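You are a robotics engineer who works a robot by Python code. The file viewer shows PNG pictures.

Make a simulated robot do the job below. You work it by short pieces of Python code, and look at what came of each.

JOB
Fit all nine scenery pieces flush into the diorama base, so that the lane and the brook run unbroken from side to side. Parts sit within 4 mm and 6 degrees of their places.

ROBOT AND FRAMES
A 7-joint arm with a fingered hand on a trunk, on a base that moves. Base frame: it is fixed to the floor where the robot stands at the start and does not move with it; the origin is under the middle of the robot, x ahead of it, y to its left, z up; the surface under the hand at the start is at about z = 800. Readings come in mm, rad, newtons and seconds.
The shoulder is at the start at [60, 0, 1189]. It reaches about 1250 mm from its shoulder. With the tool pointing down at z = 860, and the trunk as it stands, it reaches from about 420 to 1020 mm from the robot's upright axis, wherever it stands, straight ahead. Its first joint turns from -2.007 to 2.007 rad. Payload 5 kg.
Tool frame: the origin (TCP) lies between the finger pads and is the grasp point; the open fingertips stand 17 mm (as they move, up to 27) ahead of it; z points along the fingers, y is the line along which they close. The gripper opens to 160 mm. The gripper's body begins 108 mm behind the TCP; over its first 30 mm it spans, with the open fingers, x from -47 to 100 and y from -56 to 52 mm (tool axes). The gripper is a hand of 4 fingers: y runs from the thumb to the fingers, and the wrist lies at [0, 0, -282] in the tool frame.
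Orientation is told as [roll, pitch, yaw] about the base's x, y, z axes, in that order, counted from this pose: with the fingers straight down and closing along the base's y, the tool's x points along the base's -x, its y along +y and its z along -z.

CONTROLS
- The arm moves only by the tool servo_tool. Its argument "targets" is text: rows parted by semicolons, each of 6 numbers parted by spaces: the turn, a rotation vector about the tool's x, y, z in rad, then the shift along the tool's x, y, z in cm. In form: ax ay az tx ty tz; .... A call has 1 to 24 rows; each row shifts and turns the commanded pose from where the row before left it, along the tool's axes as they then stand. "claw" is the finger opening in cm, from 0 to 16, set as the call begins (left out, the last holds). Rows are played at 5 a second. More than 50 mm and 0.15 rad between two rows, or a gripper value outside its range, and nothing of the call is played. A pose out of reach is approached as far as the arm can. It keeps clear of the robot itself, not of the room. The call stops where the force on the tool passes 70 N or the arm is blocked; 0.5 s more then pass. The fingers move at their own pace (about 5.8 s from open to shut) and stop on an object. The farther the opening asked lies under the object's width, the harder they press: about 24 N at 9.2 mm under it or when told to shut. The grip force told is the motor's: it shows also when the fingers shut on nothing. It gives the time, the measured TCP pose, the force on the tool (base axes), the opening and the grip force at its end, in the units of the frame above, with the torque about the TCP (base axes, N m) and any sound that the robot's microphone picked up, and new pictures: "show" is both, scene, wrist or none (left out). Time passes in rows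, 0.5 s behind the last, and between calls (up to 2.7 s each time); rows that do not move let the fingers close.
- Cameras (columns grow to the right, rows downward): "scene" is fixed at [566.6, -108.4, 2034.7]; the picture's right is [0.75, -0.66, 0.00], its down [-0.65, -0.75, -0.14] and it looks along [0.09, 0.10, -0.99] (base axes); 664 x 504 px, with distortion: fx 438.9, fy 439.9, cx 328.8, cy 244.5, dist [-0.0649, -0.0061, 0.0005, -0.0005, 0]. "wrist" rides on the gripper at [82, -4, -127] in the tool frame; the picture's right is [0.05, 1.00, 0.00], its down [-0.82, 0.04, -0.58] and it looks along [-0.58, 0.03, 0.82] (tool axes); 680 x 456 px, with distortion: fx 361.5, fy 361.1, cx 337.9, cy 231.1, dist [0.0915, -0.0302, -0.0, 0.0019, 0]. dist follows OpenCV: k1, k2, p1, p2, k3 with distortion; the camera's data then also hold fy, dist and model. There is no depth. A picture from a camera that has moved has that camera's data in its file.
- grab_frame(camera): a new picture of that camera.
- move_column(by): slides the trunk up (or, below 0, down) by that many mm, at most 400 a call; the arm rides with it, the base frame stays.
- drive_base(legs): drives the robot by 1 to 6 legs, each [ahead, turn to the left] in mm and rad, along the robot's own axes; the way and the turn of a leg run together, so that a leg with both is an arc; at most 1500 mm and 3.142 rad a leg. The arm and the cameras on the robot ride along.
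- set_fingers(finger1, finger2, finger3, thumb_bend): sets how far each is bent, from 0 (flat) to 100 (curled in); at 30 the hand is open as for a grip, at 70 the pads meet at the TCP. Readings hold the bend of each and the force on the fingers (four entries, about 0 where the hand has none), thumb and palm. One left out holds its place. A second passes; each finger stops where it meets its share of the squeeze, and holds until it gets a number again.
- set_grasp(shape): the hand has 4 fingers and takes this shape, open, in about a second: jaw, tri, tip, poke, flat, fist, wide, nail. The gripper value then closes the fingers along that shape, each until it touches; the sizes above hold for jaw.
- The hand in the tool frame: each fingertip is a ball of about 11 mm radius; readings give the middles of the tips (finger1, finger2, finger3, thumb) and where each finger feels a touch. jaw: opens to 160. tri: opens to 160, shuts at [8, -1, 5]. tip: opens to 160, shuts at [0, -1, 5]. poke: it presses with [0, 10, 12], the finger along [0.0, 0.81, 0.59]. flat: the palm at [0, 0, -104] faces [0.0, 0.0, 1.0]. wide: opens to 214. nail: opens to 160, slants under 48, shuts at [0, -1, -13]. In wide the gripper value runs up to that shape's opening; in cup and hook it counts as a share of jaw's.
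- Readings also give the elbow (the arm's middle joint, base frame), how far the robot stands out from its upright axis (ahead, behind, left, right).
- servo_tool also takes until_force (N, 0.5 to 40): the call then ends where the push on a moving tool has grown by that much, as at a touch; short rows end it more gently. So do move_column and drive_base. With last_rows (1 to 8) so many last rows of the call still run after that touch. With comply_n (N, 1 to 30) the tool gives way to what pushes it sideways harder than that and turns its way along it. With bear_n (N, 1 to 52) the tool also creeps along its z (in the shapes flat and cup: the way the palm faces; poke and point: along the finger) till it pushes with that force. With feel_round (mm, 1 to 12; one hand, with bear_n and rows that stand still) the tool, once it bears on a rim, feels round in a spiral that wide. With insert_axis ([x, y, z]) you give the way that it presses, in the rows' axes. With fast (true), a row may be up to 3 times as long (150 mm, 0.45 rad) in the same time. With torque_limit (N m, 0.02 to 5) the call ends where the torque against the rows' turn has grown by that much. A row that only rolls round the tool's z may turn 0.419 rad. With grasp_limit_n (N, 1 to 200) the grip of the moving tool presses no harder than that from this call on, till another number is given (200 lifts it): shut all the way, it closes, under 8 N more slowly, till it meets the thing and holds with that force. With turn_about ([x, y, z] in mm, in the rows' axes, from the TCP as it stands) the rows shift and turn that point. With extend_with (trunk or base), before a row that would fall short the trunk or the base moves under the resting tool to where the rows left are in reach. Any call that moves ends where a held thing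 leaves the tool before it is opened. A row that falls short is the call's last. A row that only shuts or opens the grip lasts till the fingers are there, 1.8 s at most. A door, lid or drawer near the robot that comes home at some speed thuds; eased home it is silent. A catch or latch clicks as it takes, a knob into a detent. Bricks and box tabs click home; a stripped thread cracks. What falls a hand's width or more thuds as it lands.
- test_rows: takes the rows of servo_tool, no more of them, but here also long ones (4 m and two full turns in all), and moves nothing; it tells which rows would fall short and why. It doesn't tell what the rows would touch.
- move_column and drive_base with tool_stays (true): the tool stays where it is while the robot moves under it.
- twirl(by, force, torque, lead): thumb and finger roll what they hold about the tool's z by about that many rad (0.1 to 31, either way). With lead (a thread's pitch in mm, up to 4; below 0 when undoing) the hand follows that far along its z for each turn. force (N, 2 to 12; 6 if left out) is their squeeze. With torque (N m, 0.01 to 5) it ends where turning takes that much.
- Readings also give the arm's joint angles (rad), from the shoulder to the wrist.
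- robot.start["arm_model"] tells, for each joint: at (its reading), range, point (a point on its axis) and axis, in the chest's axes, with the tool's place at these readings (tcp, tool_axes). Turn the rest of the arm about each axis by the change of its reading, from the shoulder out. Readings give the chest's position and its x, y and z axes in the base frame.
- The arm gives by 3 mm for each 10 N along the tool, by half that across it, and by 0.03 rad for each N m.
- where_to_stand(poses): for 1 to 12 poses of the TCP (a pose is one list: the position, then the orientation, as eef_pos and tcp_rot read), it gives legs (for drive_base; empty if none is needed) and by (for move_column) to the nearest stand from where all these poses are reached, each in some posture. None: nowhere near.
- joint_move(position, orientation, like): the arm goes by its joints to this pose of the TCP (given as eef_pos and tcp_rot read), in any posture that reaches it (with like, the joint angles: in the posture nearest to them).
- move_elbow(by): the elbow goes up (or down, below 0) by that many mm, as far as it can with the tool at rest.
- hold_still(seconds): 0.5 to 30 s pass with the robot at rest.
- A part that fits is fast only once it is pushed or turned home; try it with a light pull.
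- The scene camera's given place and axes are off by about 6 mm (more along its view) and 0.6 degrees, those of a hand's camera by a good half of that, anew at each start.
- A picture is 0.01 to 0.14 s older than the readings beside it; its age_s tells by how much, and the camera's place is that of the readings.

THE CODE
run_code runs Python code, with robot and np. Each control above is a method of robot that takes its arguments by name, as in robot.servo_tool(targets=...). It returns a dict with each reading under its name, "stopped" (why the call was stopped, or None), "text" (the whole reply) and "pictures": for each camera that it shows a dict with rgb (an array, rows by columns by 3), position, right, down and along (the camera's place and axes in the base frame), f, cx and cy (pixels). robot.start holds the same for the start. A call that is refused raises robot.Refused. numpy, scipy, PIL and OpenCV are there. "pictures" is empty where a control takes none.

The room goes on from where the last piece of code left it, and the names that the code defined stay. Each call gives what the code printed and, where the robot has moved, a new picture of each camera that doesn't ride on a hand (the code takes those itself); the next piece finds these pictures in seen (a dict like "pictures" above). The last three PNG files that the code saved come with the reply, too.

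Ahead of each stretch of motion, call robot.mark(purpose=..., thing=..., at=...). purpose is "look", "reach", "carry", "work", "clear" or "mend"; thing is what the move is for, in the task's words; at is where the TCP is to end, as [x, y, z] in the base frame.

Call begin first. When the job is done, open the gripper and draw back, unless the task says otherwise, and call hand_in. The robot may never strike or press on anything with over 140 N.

Request:
begin()

```text
The code runs in /workdir/runs/start0.
clock: 0.0
eef_pos: [724.3, 108.5, 1110.6]
tcp_rot: [0.002, -0.002, 0.0]
force: [0.3, -0.1, 0.0]
ft_torque: [-0.02, -0.01, -0.01]
grip_width: 160.1
finger_force: 0.0
shape: jaw
bend: [30.0, 30.0, 30.0, 30.0]
finger forces: [0.0, 0.1, 0.1, 0.0, 0.0, 0.0]
fingertips: [[30.5, 89.8, 7.5], [0.3, 89.7, 7.0], [-29.7, 90.1, 6.0], [-0.9, -93.1, 4.2]]
joint angles: [0.257, 0.534, 0.571, 1.688, -0.33, 1.018, -1.145]
elbow: [341.0, -50.2, 1598.4]
trunk travel left (down, up): [-544.0, 446.0]
robot x, y, heading: [-2.6, 0.8, -0.002]
stands out: [789.0, 310.0, 350.0, 350.0]
chest position: [-0.0, -0.5, 1189.1]
chest axes: [[1.0, 0.0, -0.0001], [0.0, 1.0, -0.0001], [0.0001, 0.0001, 1.0]]
at 0 s; pictures: scene
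```

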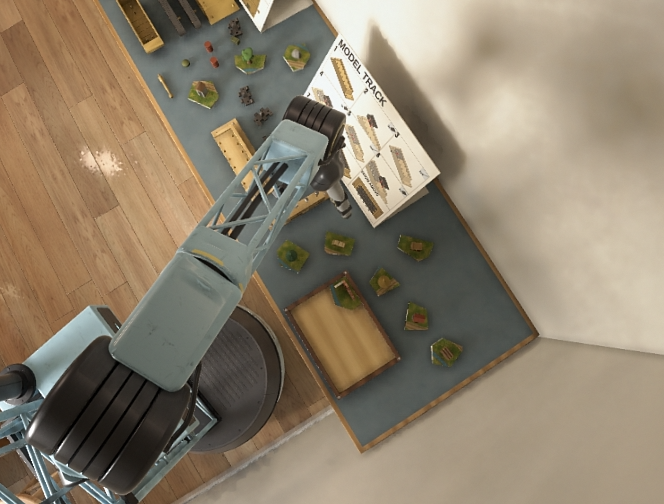

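```python
import cv2
from PIL import Image
print(robot.start.keys())
for k,v in robot.start.items():
    if k not in ('pictures','text'): print(k, v)
s=robot.grab_frame(camera='scene'); w=robot.grab_frame(camera='wrist')
print(s.keys())
S=s['pictures']['scene']; W=w['pictures']['wrist']
print({k:v for k,v in S.items() if k!='rgb'})
print({k:v for k,v in W.items() if k!='rgb'})
Image.fromarray(S['rgb']).resize((1992,1512),Image.LANCZOS).save('s.png')
Image.fromarray(W['rgb']).resize((1360,912),Image.LANCZOS).save('w.png')
```

```text
dict_keys(['stopped', 'text', 'clock', 'eef_pos', 'tcp_rot', 'force', 'ft_torque', 'grip_width', 'finger_force', 'shape', 'bend', 'finger forces', 'fingertips', 'joint angles', 'elbow', 'trunk travel left (down, up)', 'robot x, y, heading', 'stands out', 'chest position', 'chest axes', 'pictures', 'arm_model'])
stopped None
clock 0.0
eef_pos [724.3, 108.5, 1110.6]
tcp_rot [0.002, -0.002, 0.0]
force [0.3, -0.1, 0.0]
ft_torque [-0.02, -0.01, -0.01]
grip_width 160.1
finger_force 0.0
shape jaw
bend [30.0, 30.0, 30.0, 30.0]
finger forces [0.0, 0.1, 0.1, 0.0, 0.0, 0.0]
fingertips [[30.5, 89.8, 7.5], [0.3, 89.7, 7.0], [-29.7, 90.1, 6.0], [-0.9, -93.1, 4.2]]
joint angles [0.257, 0.534, 0.571, 1.688, -0.33, 1.018, -1.145]
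elbow [341.0, -50.2, 1598.4]
trunk travel left (down, up) [-544.0, 446.0]
robot x, y, heading [-2.6, 0.8, -0.002]
stands out [789.0, 310.0, 350.0, 350.0]
chest position [-0.0, -0.5, 1189.1]
chest axes [[1.0, 0.0, -0.0001], [0.0, 1.0, -0.0001], [0.0001, 0.0001, 1.0]]
arm_model {'at': [0.25639, 0.53407, 0.57125, 1.68738, -0.32969, 1.01753, -1.14406], 'range': [[-1.95477, 1.95477], [-0.31416, 2.70526], [-2.56563, 2.56563], [0.03491, 2.56563], [-2.86234, 2.86234], [-2.00713, 2.00713], [-3.00197, 3.00197]], 'point': [[59.9, -0.1, -99.9], [59.9, -0.1, 0.1], [133.6, -19.4, 129.0], [341.9, -49.9, 411.3], [481.4, -1.8, 368.6], [724.1, 108.5, 203.9], [724.1, 108.5, 133.9]], 'axis': [[0.0001, 0.0001, -1.0], [0.2536, 0.9673, 0.0001], [0.4924, -0.1292, 0.8607], [-0.2368, 0.9317, 0.2753], [0.7745, 0.3521, -0.5255], [-0.4139, 0.9103, -0.0002], [0.0001, -0.0001, -1.0]], 'slides': [False, False, False, False, False, False, False], 'tcp': [724.1, 108.4, -77.8], 'tool_axes': [[-1.0, -0.0001, -0.0001], [-0.0001, 1.0, -0.0001], [0.0001, -0.0001, -1.0]]}
dict_keys(['stopped', 'text', 'taken', 'pictures'])
{'position': array([ 566.6, -108.4, 2034.7]), 'right': array([ 0.7524, -0.6587,  0.    ]), 'down': array([-0.6526, -0.7453, -0.1366]), 'along': array([ 0.09  ,  0.1028, -0.9906]), 'f': 438.9, 'cx': 328.8, 'cy': 244.5, 'fy': 439.9, 'dist': array([-0.0649, -0.0061,  0.0005, -0.0005,  0.    ]), 'model': 'radial', 'age_s': 0.074}
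{'position': array([ 643. ,  104.6, 1238.3]), 'right': array([-5.180e-02,  9.987e-01,  2.000e-04]), 'down': array([0.8162, 0.0422, 0.5762]), 'along': array([ 0.5753,  0.03  , -0.8173]), 'f': 361.5, 'cx': 337.9, 'cy': 231.1, 'fy': 361.1, 'dist': array([ 0.0915, -0.0302, -0.    ,  0.0019,  0.    ]), 'model': 'radial', 'age_s': 0.017}
at 0 s; pictures: s.png, w.png
```

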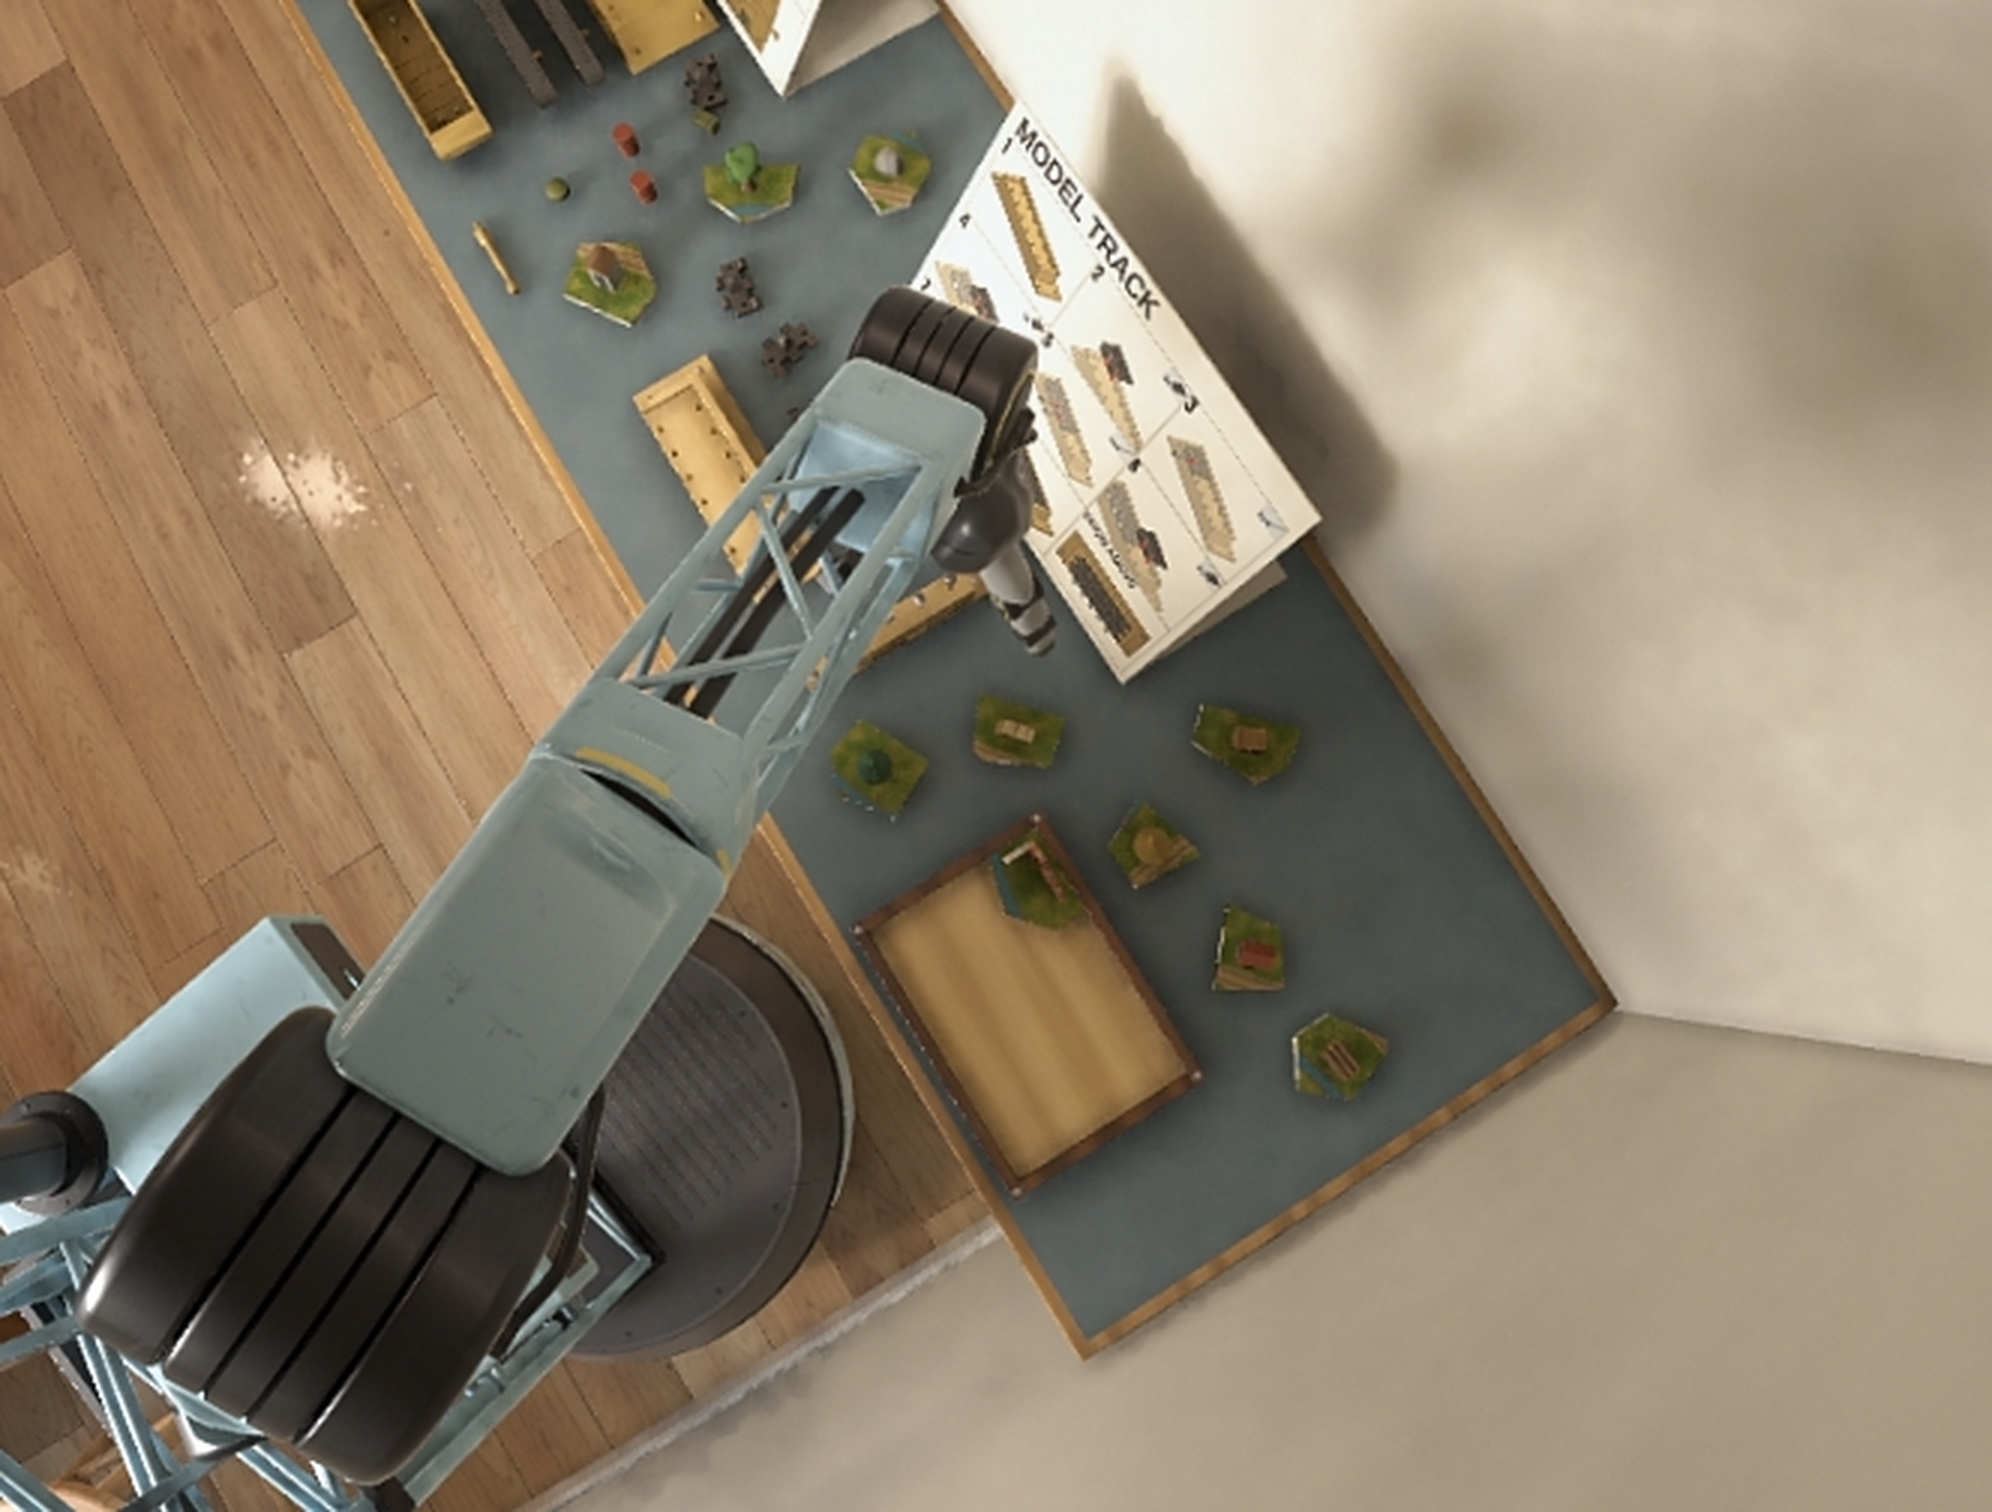

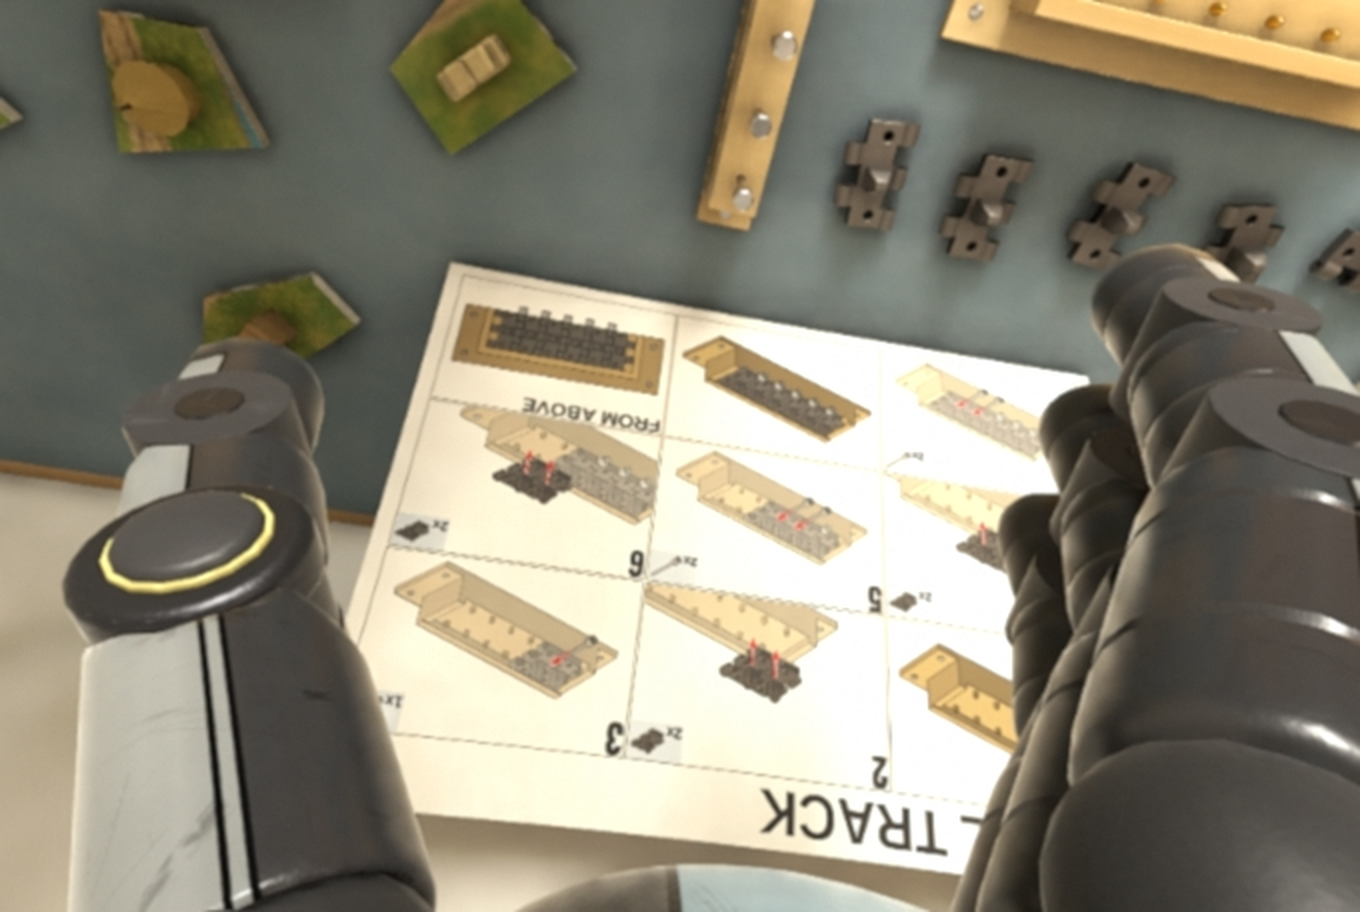

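```python
from scipy.spatial.transform import Rotation as Rot
def grab(cam,n=8):
    ps=[robot.grab_frame(camera=cam)['pictures'][cam] for _ in range(n)]
    P=dict(ps[-1]); P['rgb']=np.mean([p['rgb'].astype(np.float32) for p in ps],0)
    return P
def proj(P,X):
    X=np.asarray(X,float); d=X-P['position']
    z=d@P['along']; x=d@P['right']/z; y=d@P['down']/z
    k1,k2,p1,p2,k3=P['dist']; r2=x*x+y*y
    g=1+k1*r2+k2*r2*r2+k3*r2**3
    xd=x*g+2*p1*x*y+p2*(r2+2*x*x); yd=y*g+p1*(r2+2*y*y)+2*p2*x*y
    return np.stack([P['f']*xd+P['cx'],P['fy']*yd+P['cy']],-1)
def ray(P,uv):
    uv=np.asarray(uv,float).reshape(-1,1,2)
    K=np.array([[P['f'],0,P['cx']],[0,P['fy'],P['cy']],[0,0,1]])
    n=cv2.undistortPointsIter(uv,K,np.array(P['dist'],float),None,None,(3,100,1e-10)).reshape(-1,2)
    return n[:,:1]*P['right']+n[:,1:]*P['down']+P['along']
def unproj(P,uv,z):
    d=ray(P,uv); t=(z-P['position'][2])/d[:,2]
    return P['position']+d*t[:,None]
def ortho(P,x0,x1,y0,y1,z,res,interp=cv2.INTER_CUBIC):
    # picture: up = +x, left = +y
    xs=x1-np.arange(int((x1-x0)*res))/res; ys=y1-np.arange(int((y1-y0)*res))/res
    X,Y=np.meshgrid(xs,ys,indexing='ij')
    Pt=np.stack([X,Y,np.full_like(X,z)],-1)
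    uv=proj(P,Pt).astype(np.float32)
    d=Pt-P['position']; zz=d@P['along']; bad=(zz<=0)|(((d@P['right'])**2+(d@P['down'])**2)/zz**2>1.8)
    uv[bad]=-10
    return cv2.remap(P['rgb'].astype(np.float32),uv[...,0],uv[...,1],interp)
def grid(im,x0,x1,y0,y1,res,step=50,alpha=0.35):
    im=np.clip(im,0,255).astype(np.uint8).copy(); o=im.copy()
    for x in range(int(np.ceil(x0/step))*step,int(x1)+1,step):
        r=int(round((x1-x)*res)); cv2.line(o,(0,r),(im.shape[1],r),(255,255,255),1)
    for y in range(int(np.ceil(y0/step))*step,int(y1)+1,step):
        c=int(round((y1-y)*res)); cv2.line(o,(c,0),(c,im.shape[0]),(255,255,255),1)
    im=cv2.addWeighted(o,alpha,im,1-alpha,0)
    for x in range(int(np.ceil(x0/step))*step,int(x1)+1,step):
        r=int(round((x1-x)*res)); cv2.putText(im,str(x),(2,r-2),0,0.45,(255,255,0),1)
    for y in range(int(np.ceil(y0/step))*step,int(y1)+1,step):
        c=int(round((y1-y)*res)); cv2.putText(im,str(y),(c+2,12),0,0.45,(255,255,0),1)
    return im
def save(im,name): Image.fromarray(np.clip(im,0,255).astype(np.uint8)).save(name)
S0=grab('scene',24); W0=grab('wrist',8)
b=(300,1100,-650,900)
save(grid(ortho(S0,*b,800,1.2),*b,1.2,100),'a.png')
b=(330,850,-560,80)
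save(grid(ortho(S0,*b,808,2.6)*1.5,*b,2.6,50),'b.png')
b=(480,1000,330,700)
save(grid(ortho(S0,*b,808,2.6)*1.3,*b,2.6,50),'c.png')
```

```text
at 0 s; pictures: a.png, b.png, c.png
```

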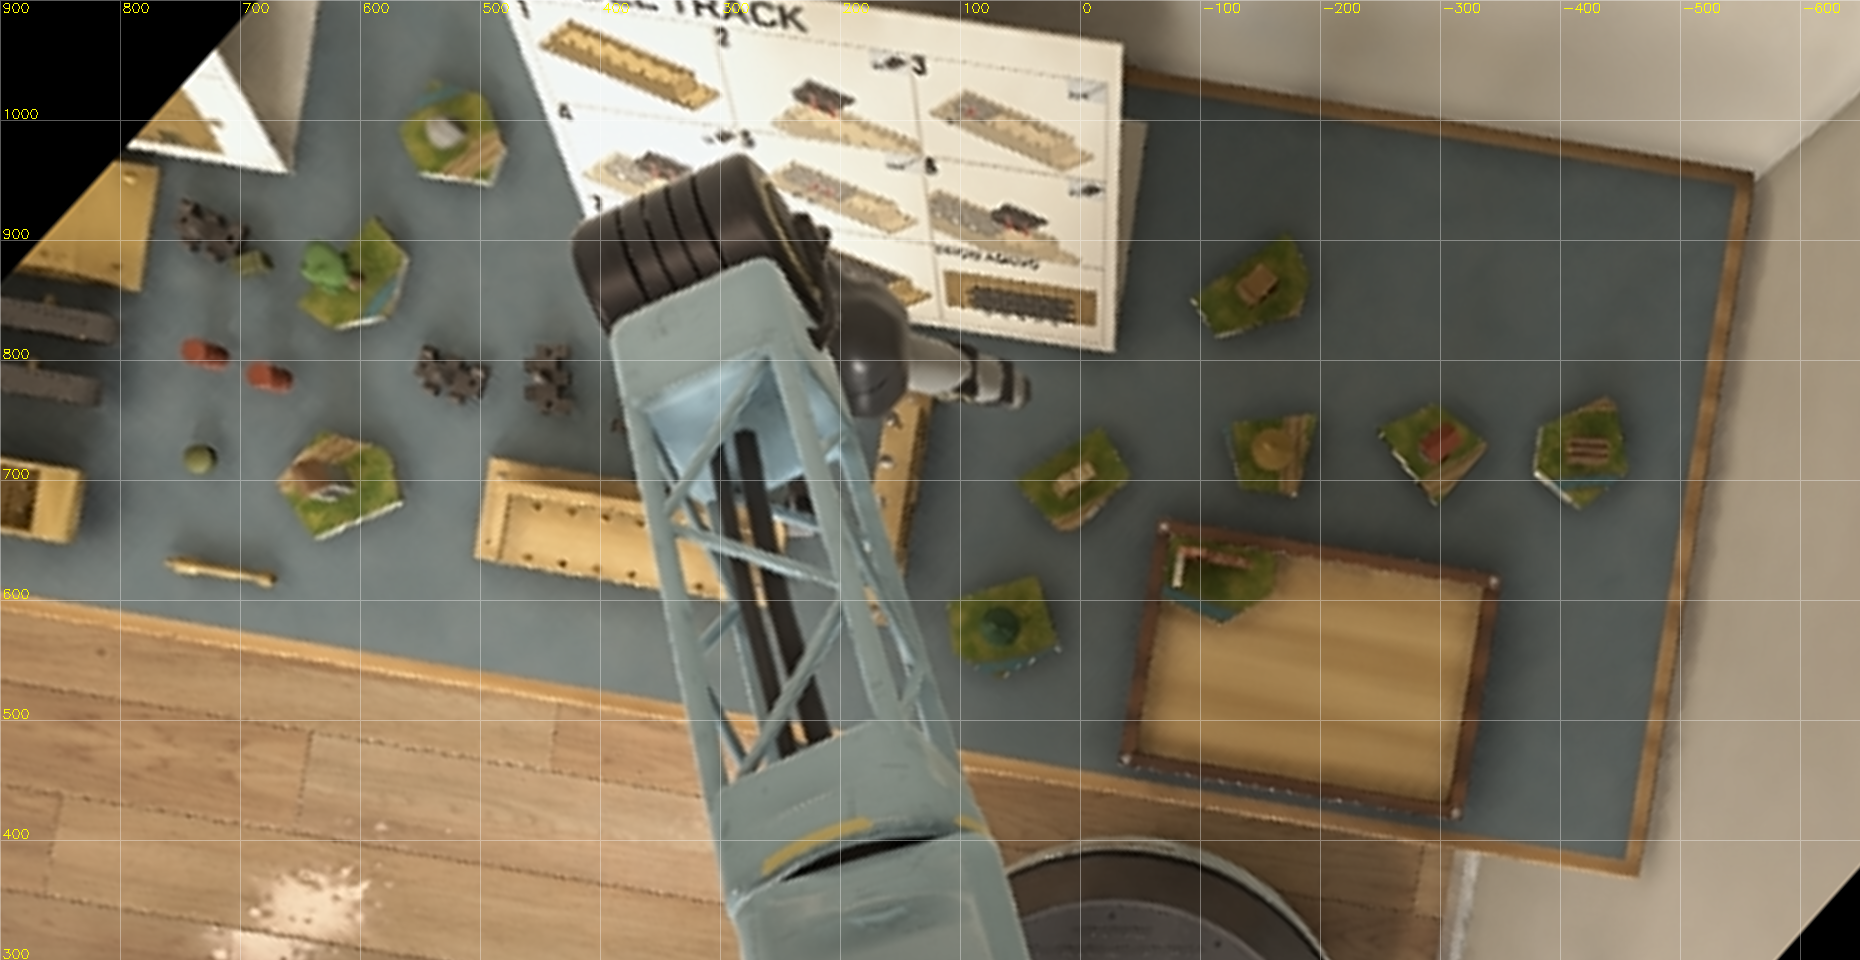

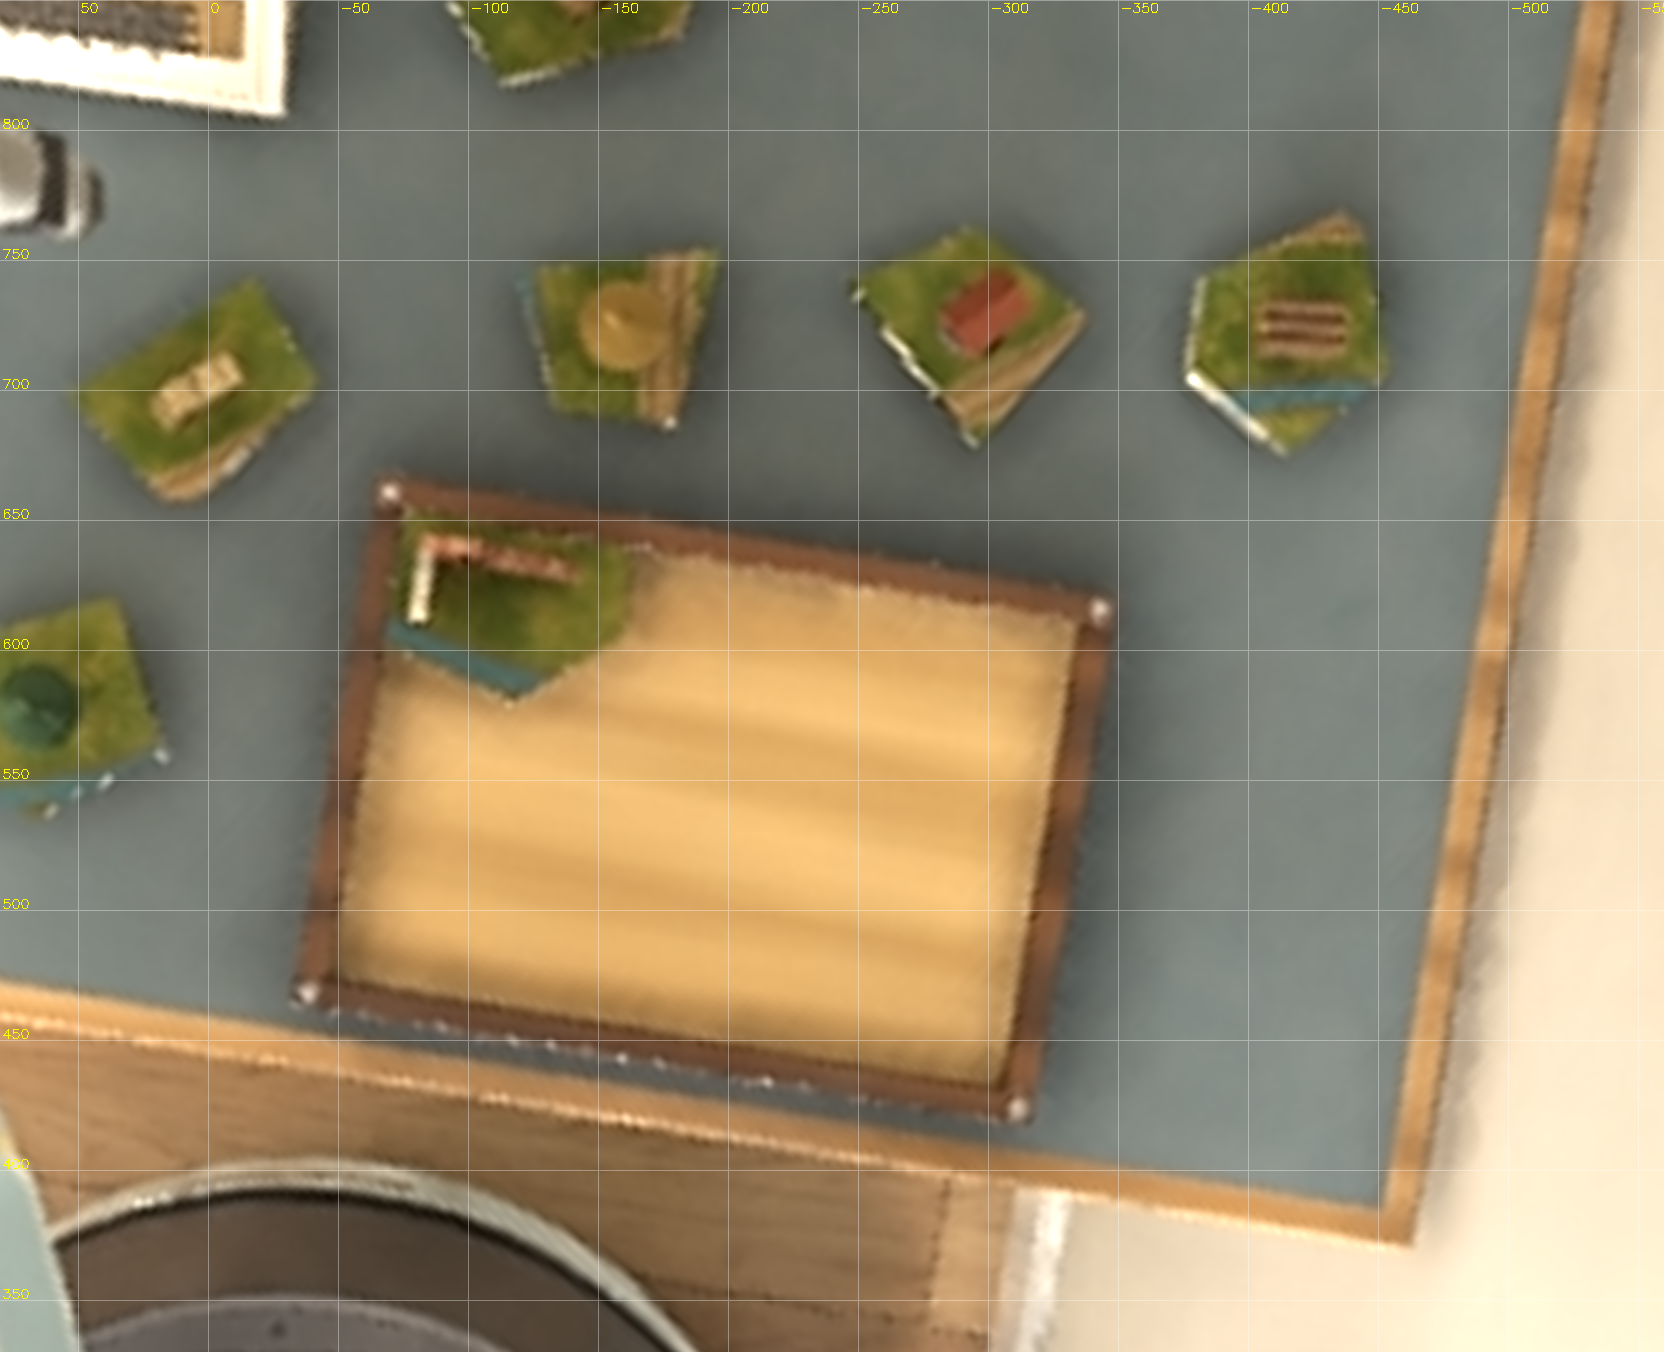

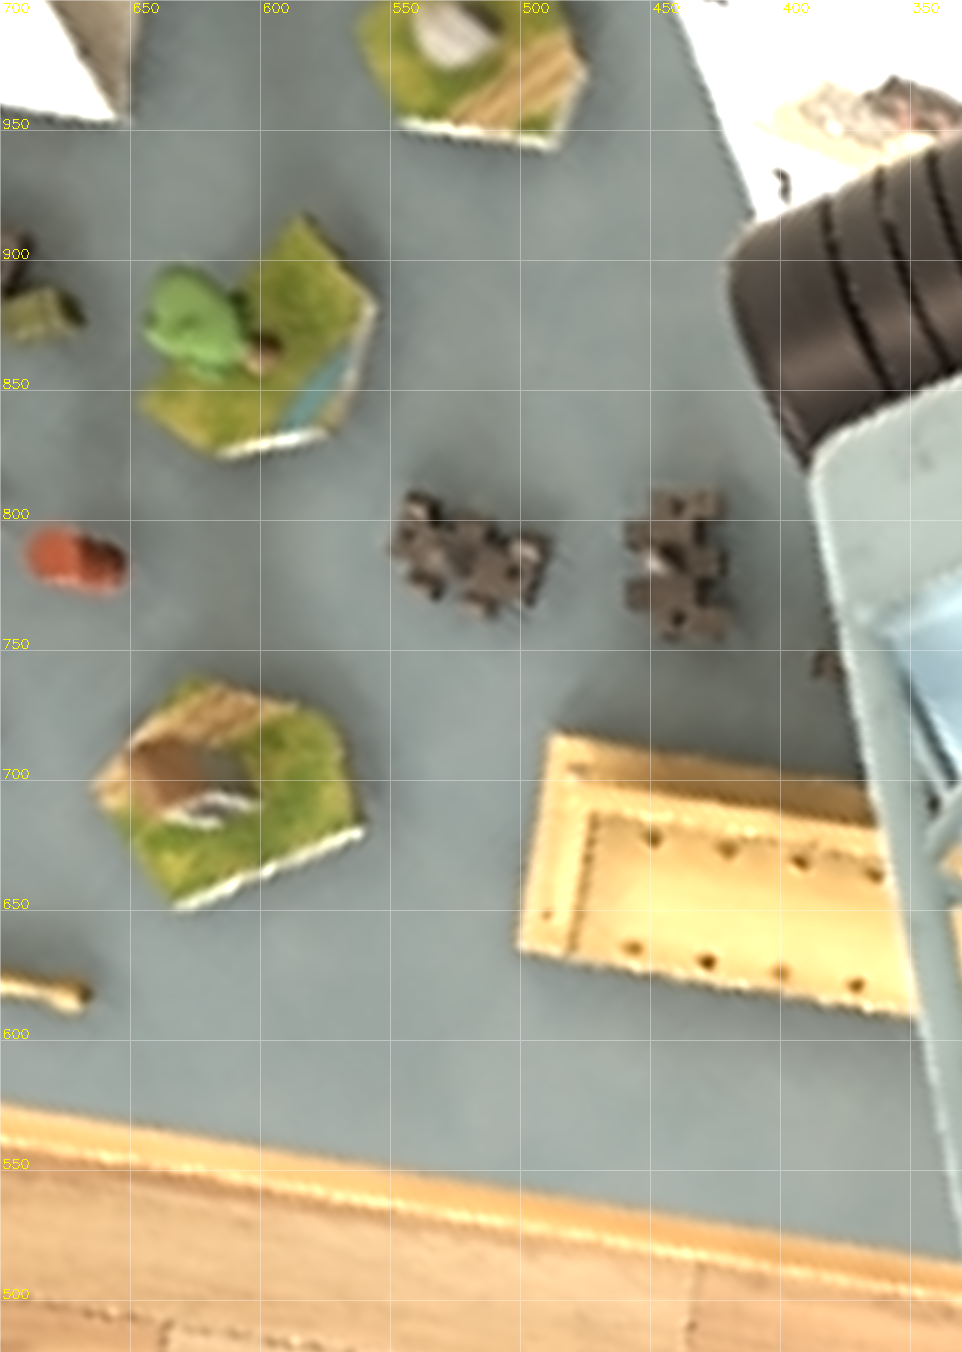

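```python
C0=dict(A=(578,65),B=(700,3),C=(722,-158),D=(860,-143),E=(722,-293),F=(722,-415),G=(695,612),H=(868,600),I=(985,520))
tiles=[]
for k,(x,y) in C0.items():
    b=(x-60,x+60,y-60,y+60)
    im=grid(ortho(S0,*b,808,5,cv2.INTER_LANCZOS4)*(1.7 if y<300 else 1.3),*b,5,20,0.2)
    cv2.putText(im,k,(560,590),0,1.2,(255,255,255),2); tiles.append(im)
save(np.vstack([np.hstack(tiles[i:i+3]) for i in (0,3,6)]),'a.png')
b=(640,920,-260,80)
save(grid(ortho(W0,*b,808,4)*1.4,*b,4,20,0.2),'b.png')
```

```text
at 0 s; pictures: a.png, b.png
```

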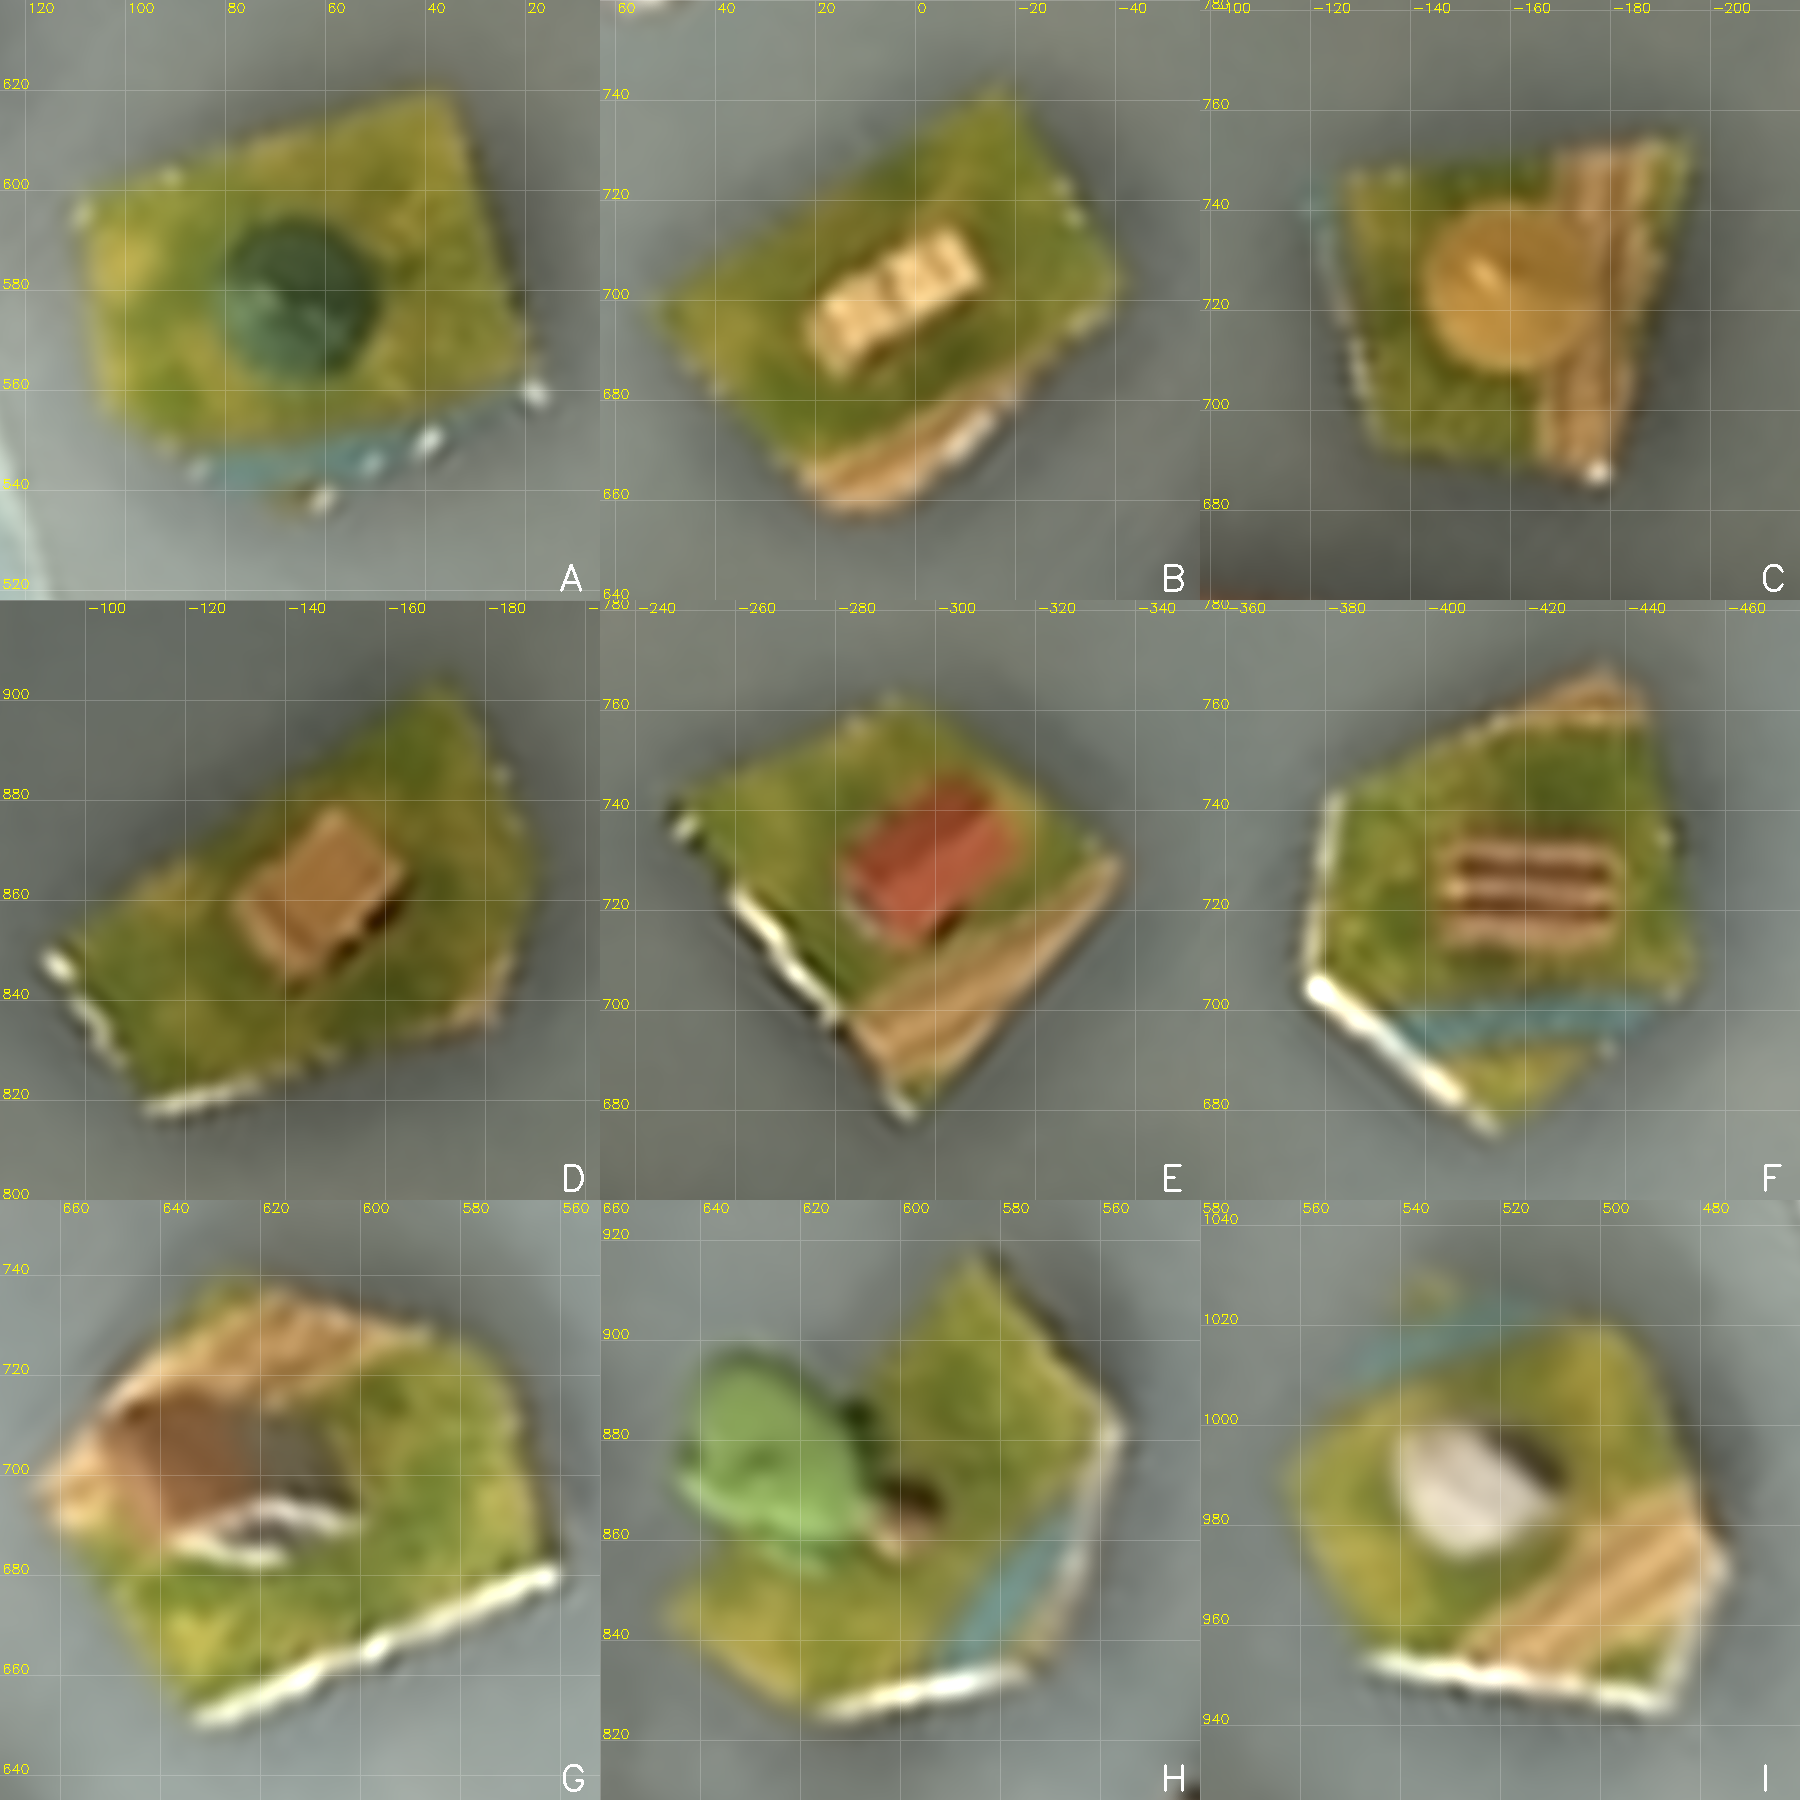

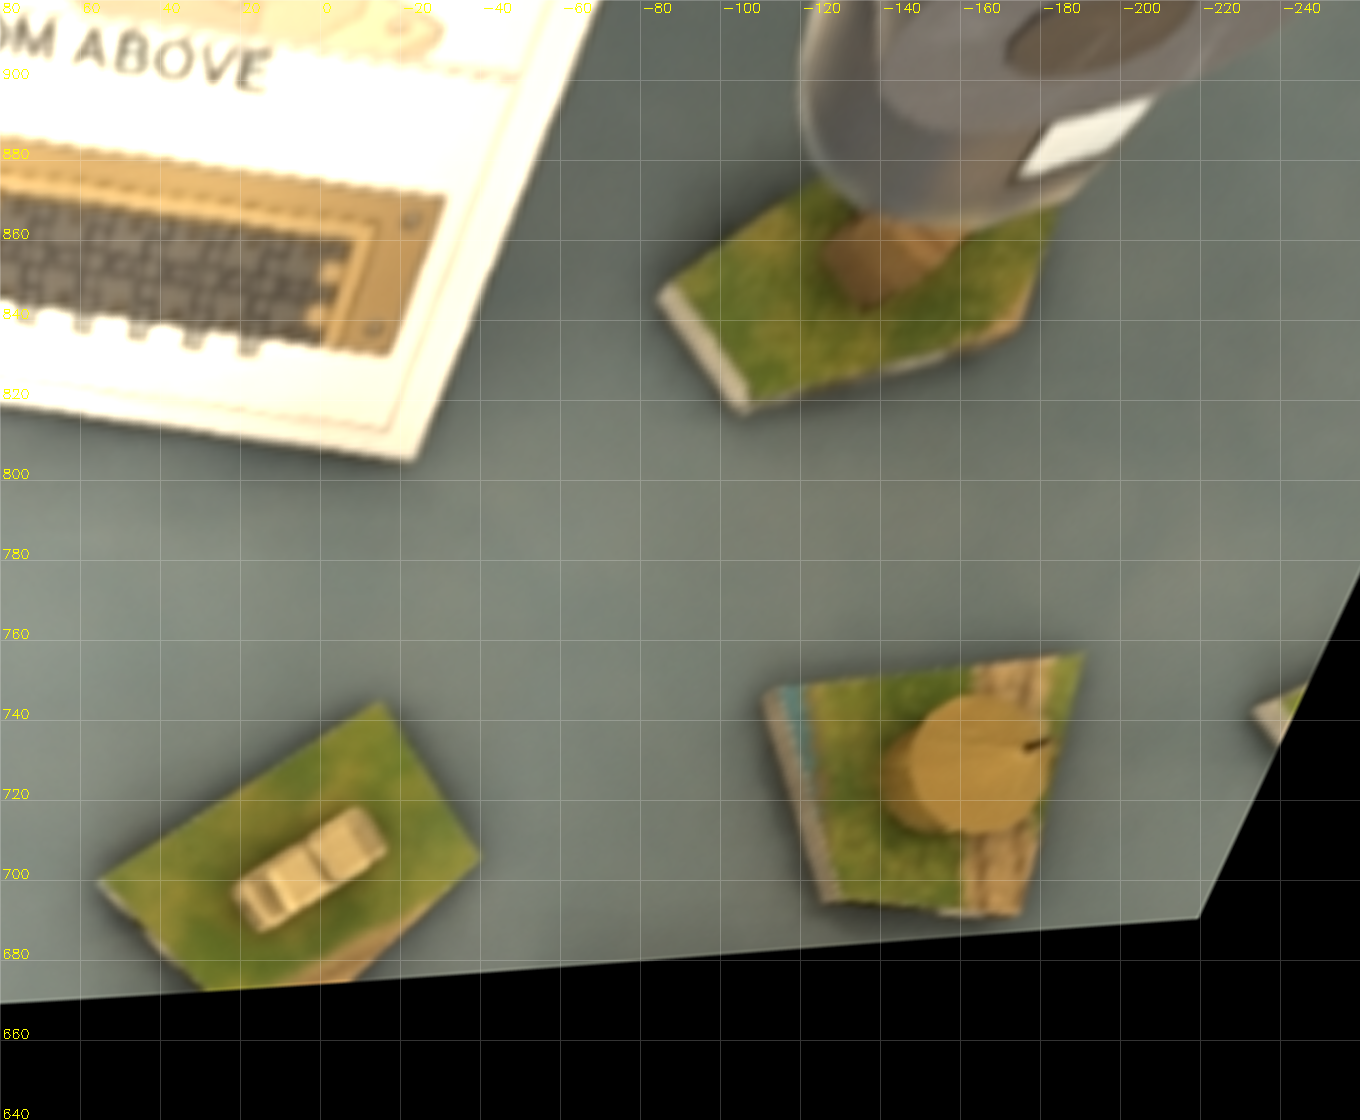

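```python
from scipy.optimize import least_squares
px=dict(A=[(75,200),(445,85),(540,395),(300,520),(105,410)],
B=[(55,305),(400,85),(530,285),(310,505),(215,505)],
C=[(100,180),(495,135),(405,480),(170,445)],
D=[(50,355),(440,80),(545,235),(495,420),(150,510)],
E=[(65,205),(295,90),(525,255),(305,515)],
F=[(135,195),(405,60),(445,95),(500,380),(300,530),(115,385)],
G=[(30,290),(225,65),(500,160),(550,365),(200,510)],
H=[(375,50),(515,225),(440,460),(215,510),(60,415)],
I=[(225,65),(425,125),(520,365),(460,495),(165,450),(80,265)])
poly0={k:np.array([(C0[k][0]+60-r/5,C0[k][1]+60-c/5) for c,r in v]) for k,v in px.items()}
def info(p):
    e=np.roll(p,-1,0)-p; L=np.linalg.norm(e,axis=1); a=np.arctan2(e[:,1],e[:,0])
    ang=180+np.degrees((a-np.roll(a,1)+np.pi)%(2*np.pi)-np.pi)
    return ' '.join('v%d<%.0f> %.1f'%(i,ang[i],L[i]) for i in range(len(p)))
for k,p in poly0.items(): print(k,info(p),'area',round(cv2.contourArea(p.astype(np.float32))))
b=(400,690,-370,-10)
save(grid(ortho(S0,*b,812,4,cv2.INTER_LANCZOS4)*1.5,*b,4,20,0.2),'a.png')
b=(-500,700,-700,600)
save(grid(ortho(S0,*b,0,1,cv2.INTER_LANCZOS4)*1.3,*b,1,100,0.3),'b.png')
```

```text
A v0<99> 77.5 v1<90> 64.8 v2<100> 54.1 v3<123> 44.8 v4<128> 42.4 area 5364
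B v0<84> 81.8 v1<90> 47.7 v2<102> 62.2 v3<135> 19.0 v4<129> 51.2 area 4334
C v0<82> 79.5 v1<69> 71.3 v2<96> 47.5 v3<113> 54.8 area 3841
D v0<92> 95.4 v1<89> 37.4 v2<131> 38.3 v3<120> 71.3 v4<108> 36.9 area 4748
E v0<79> 51.4 v1<118> 56.6 v2<85> 68.1 v3<78> 78.4 area 3900
F v0<123> 60.4 v1<112> 10.6 v2<142> 58.1 v3<116> 50.0 v4<105> 47.0 v5<122> 38.2 area 4770
G v0<101> 59.5 v1<112> 58.2 v2<123> 42.2 v3<99> 75.8 v4<105> 55.6 area 5698
H v0<79> 44.8 v1<124> 49.3 v2<120> 46.1 v3<136> 36.4 v4<81> 96.4 area 4560
I v0<109> 41.8 v1<128> 51.6 v2<134> 28.6 v3<106> 59.7 v4<123> 40.7 v5<119> 49.4 area 5175
at 0 s; pictures: a.png, b.png
```

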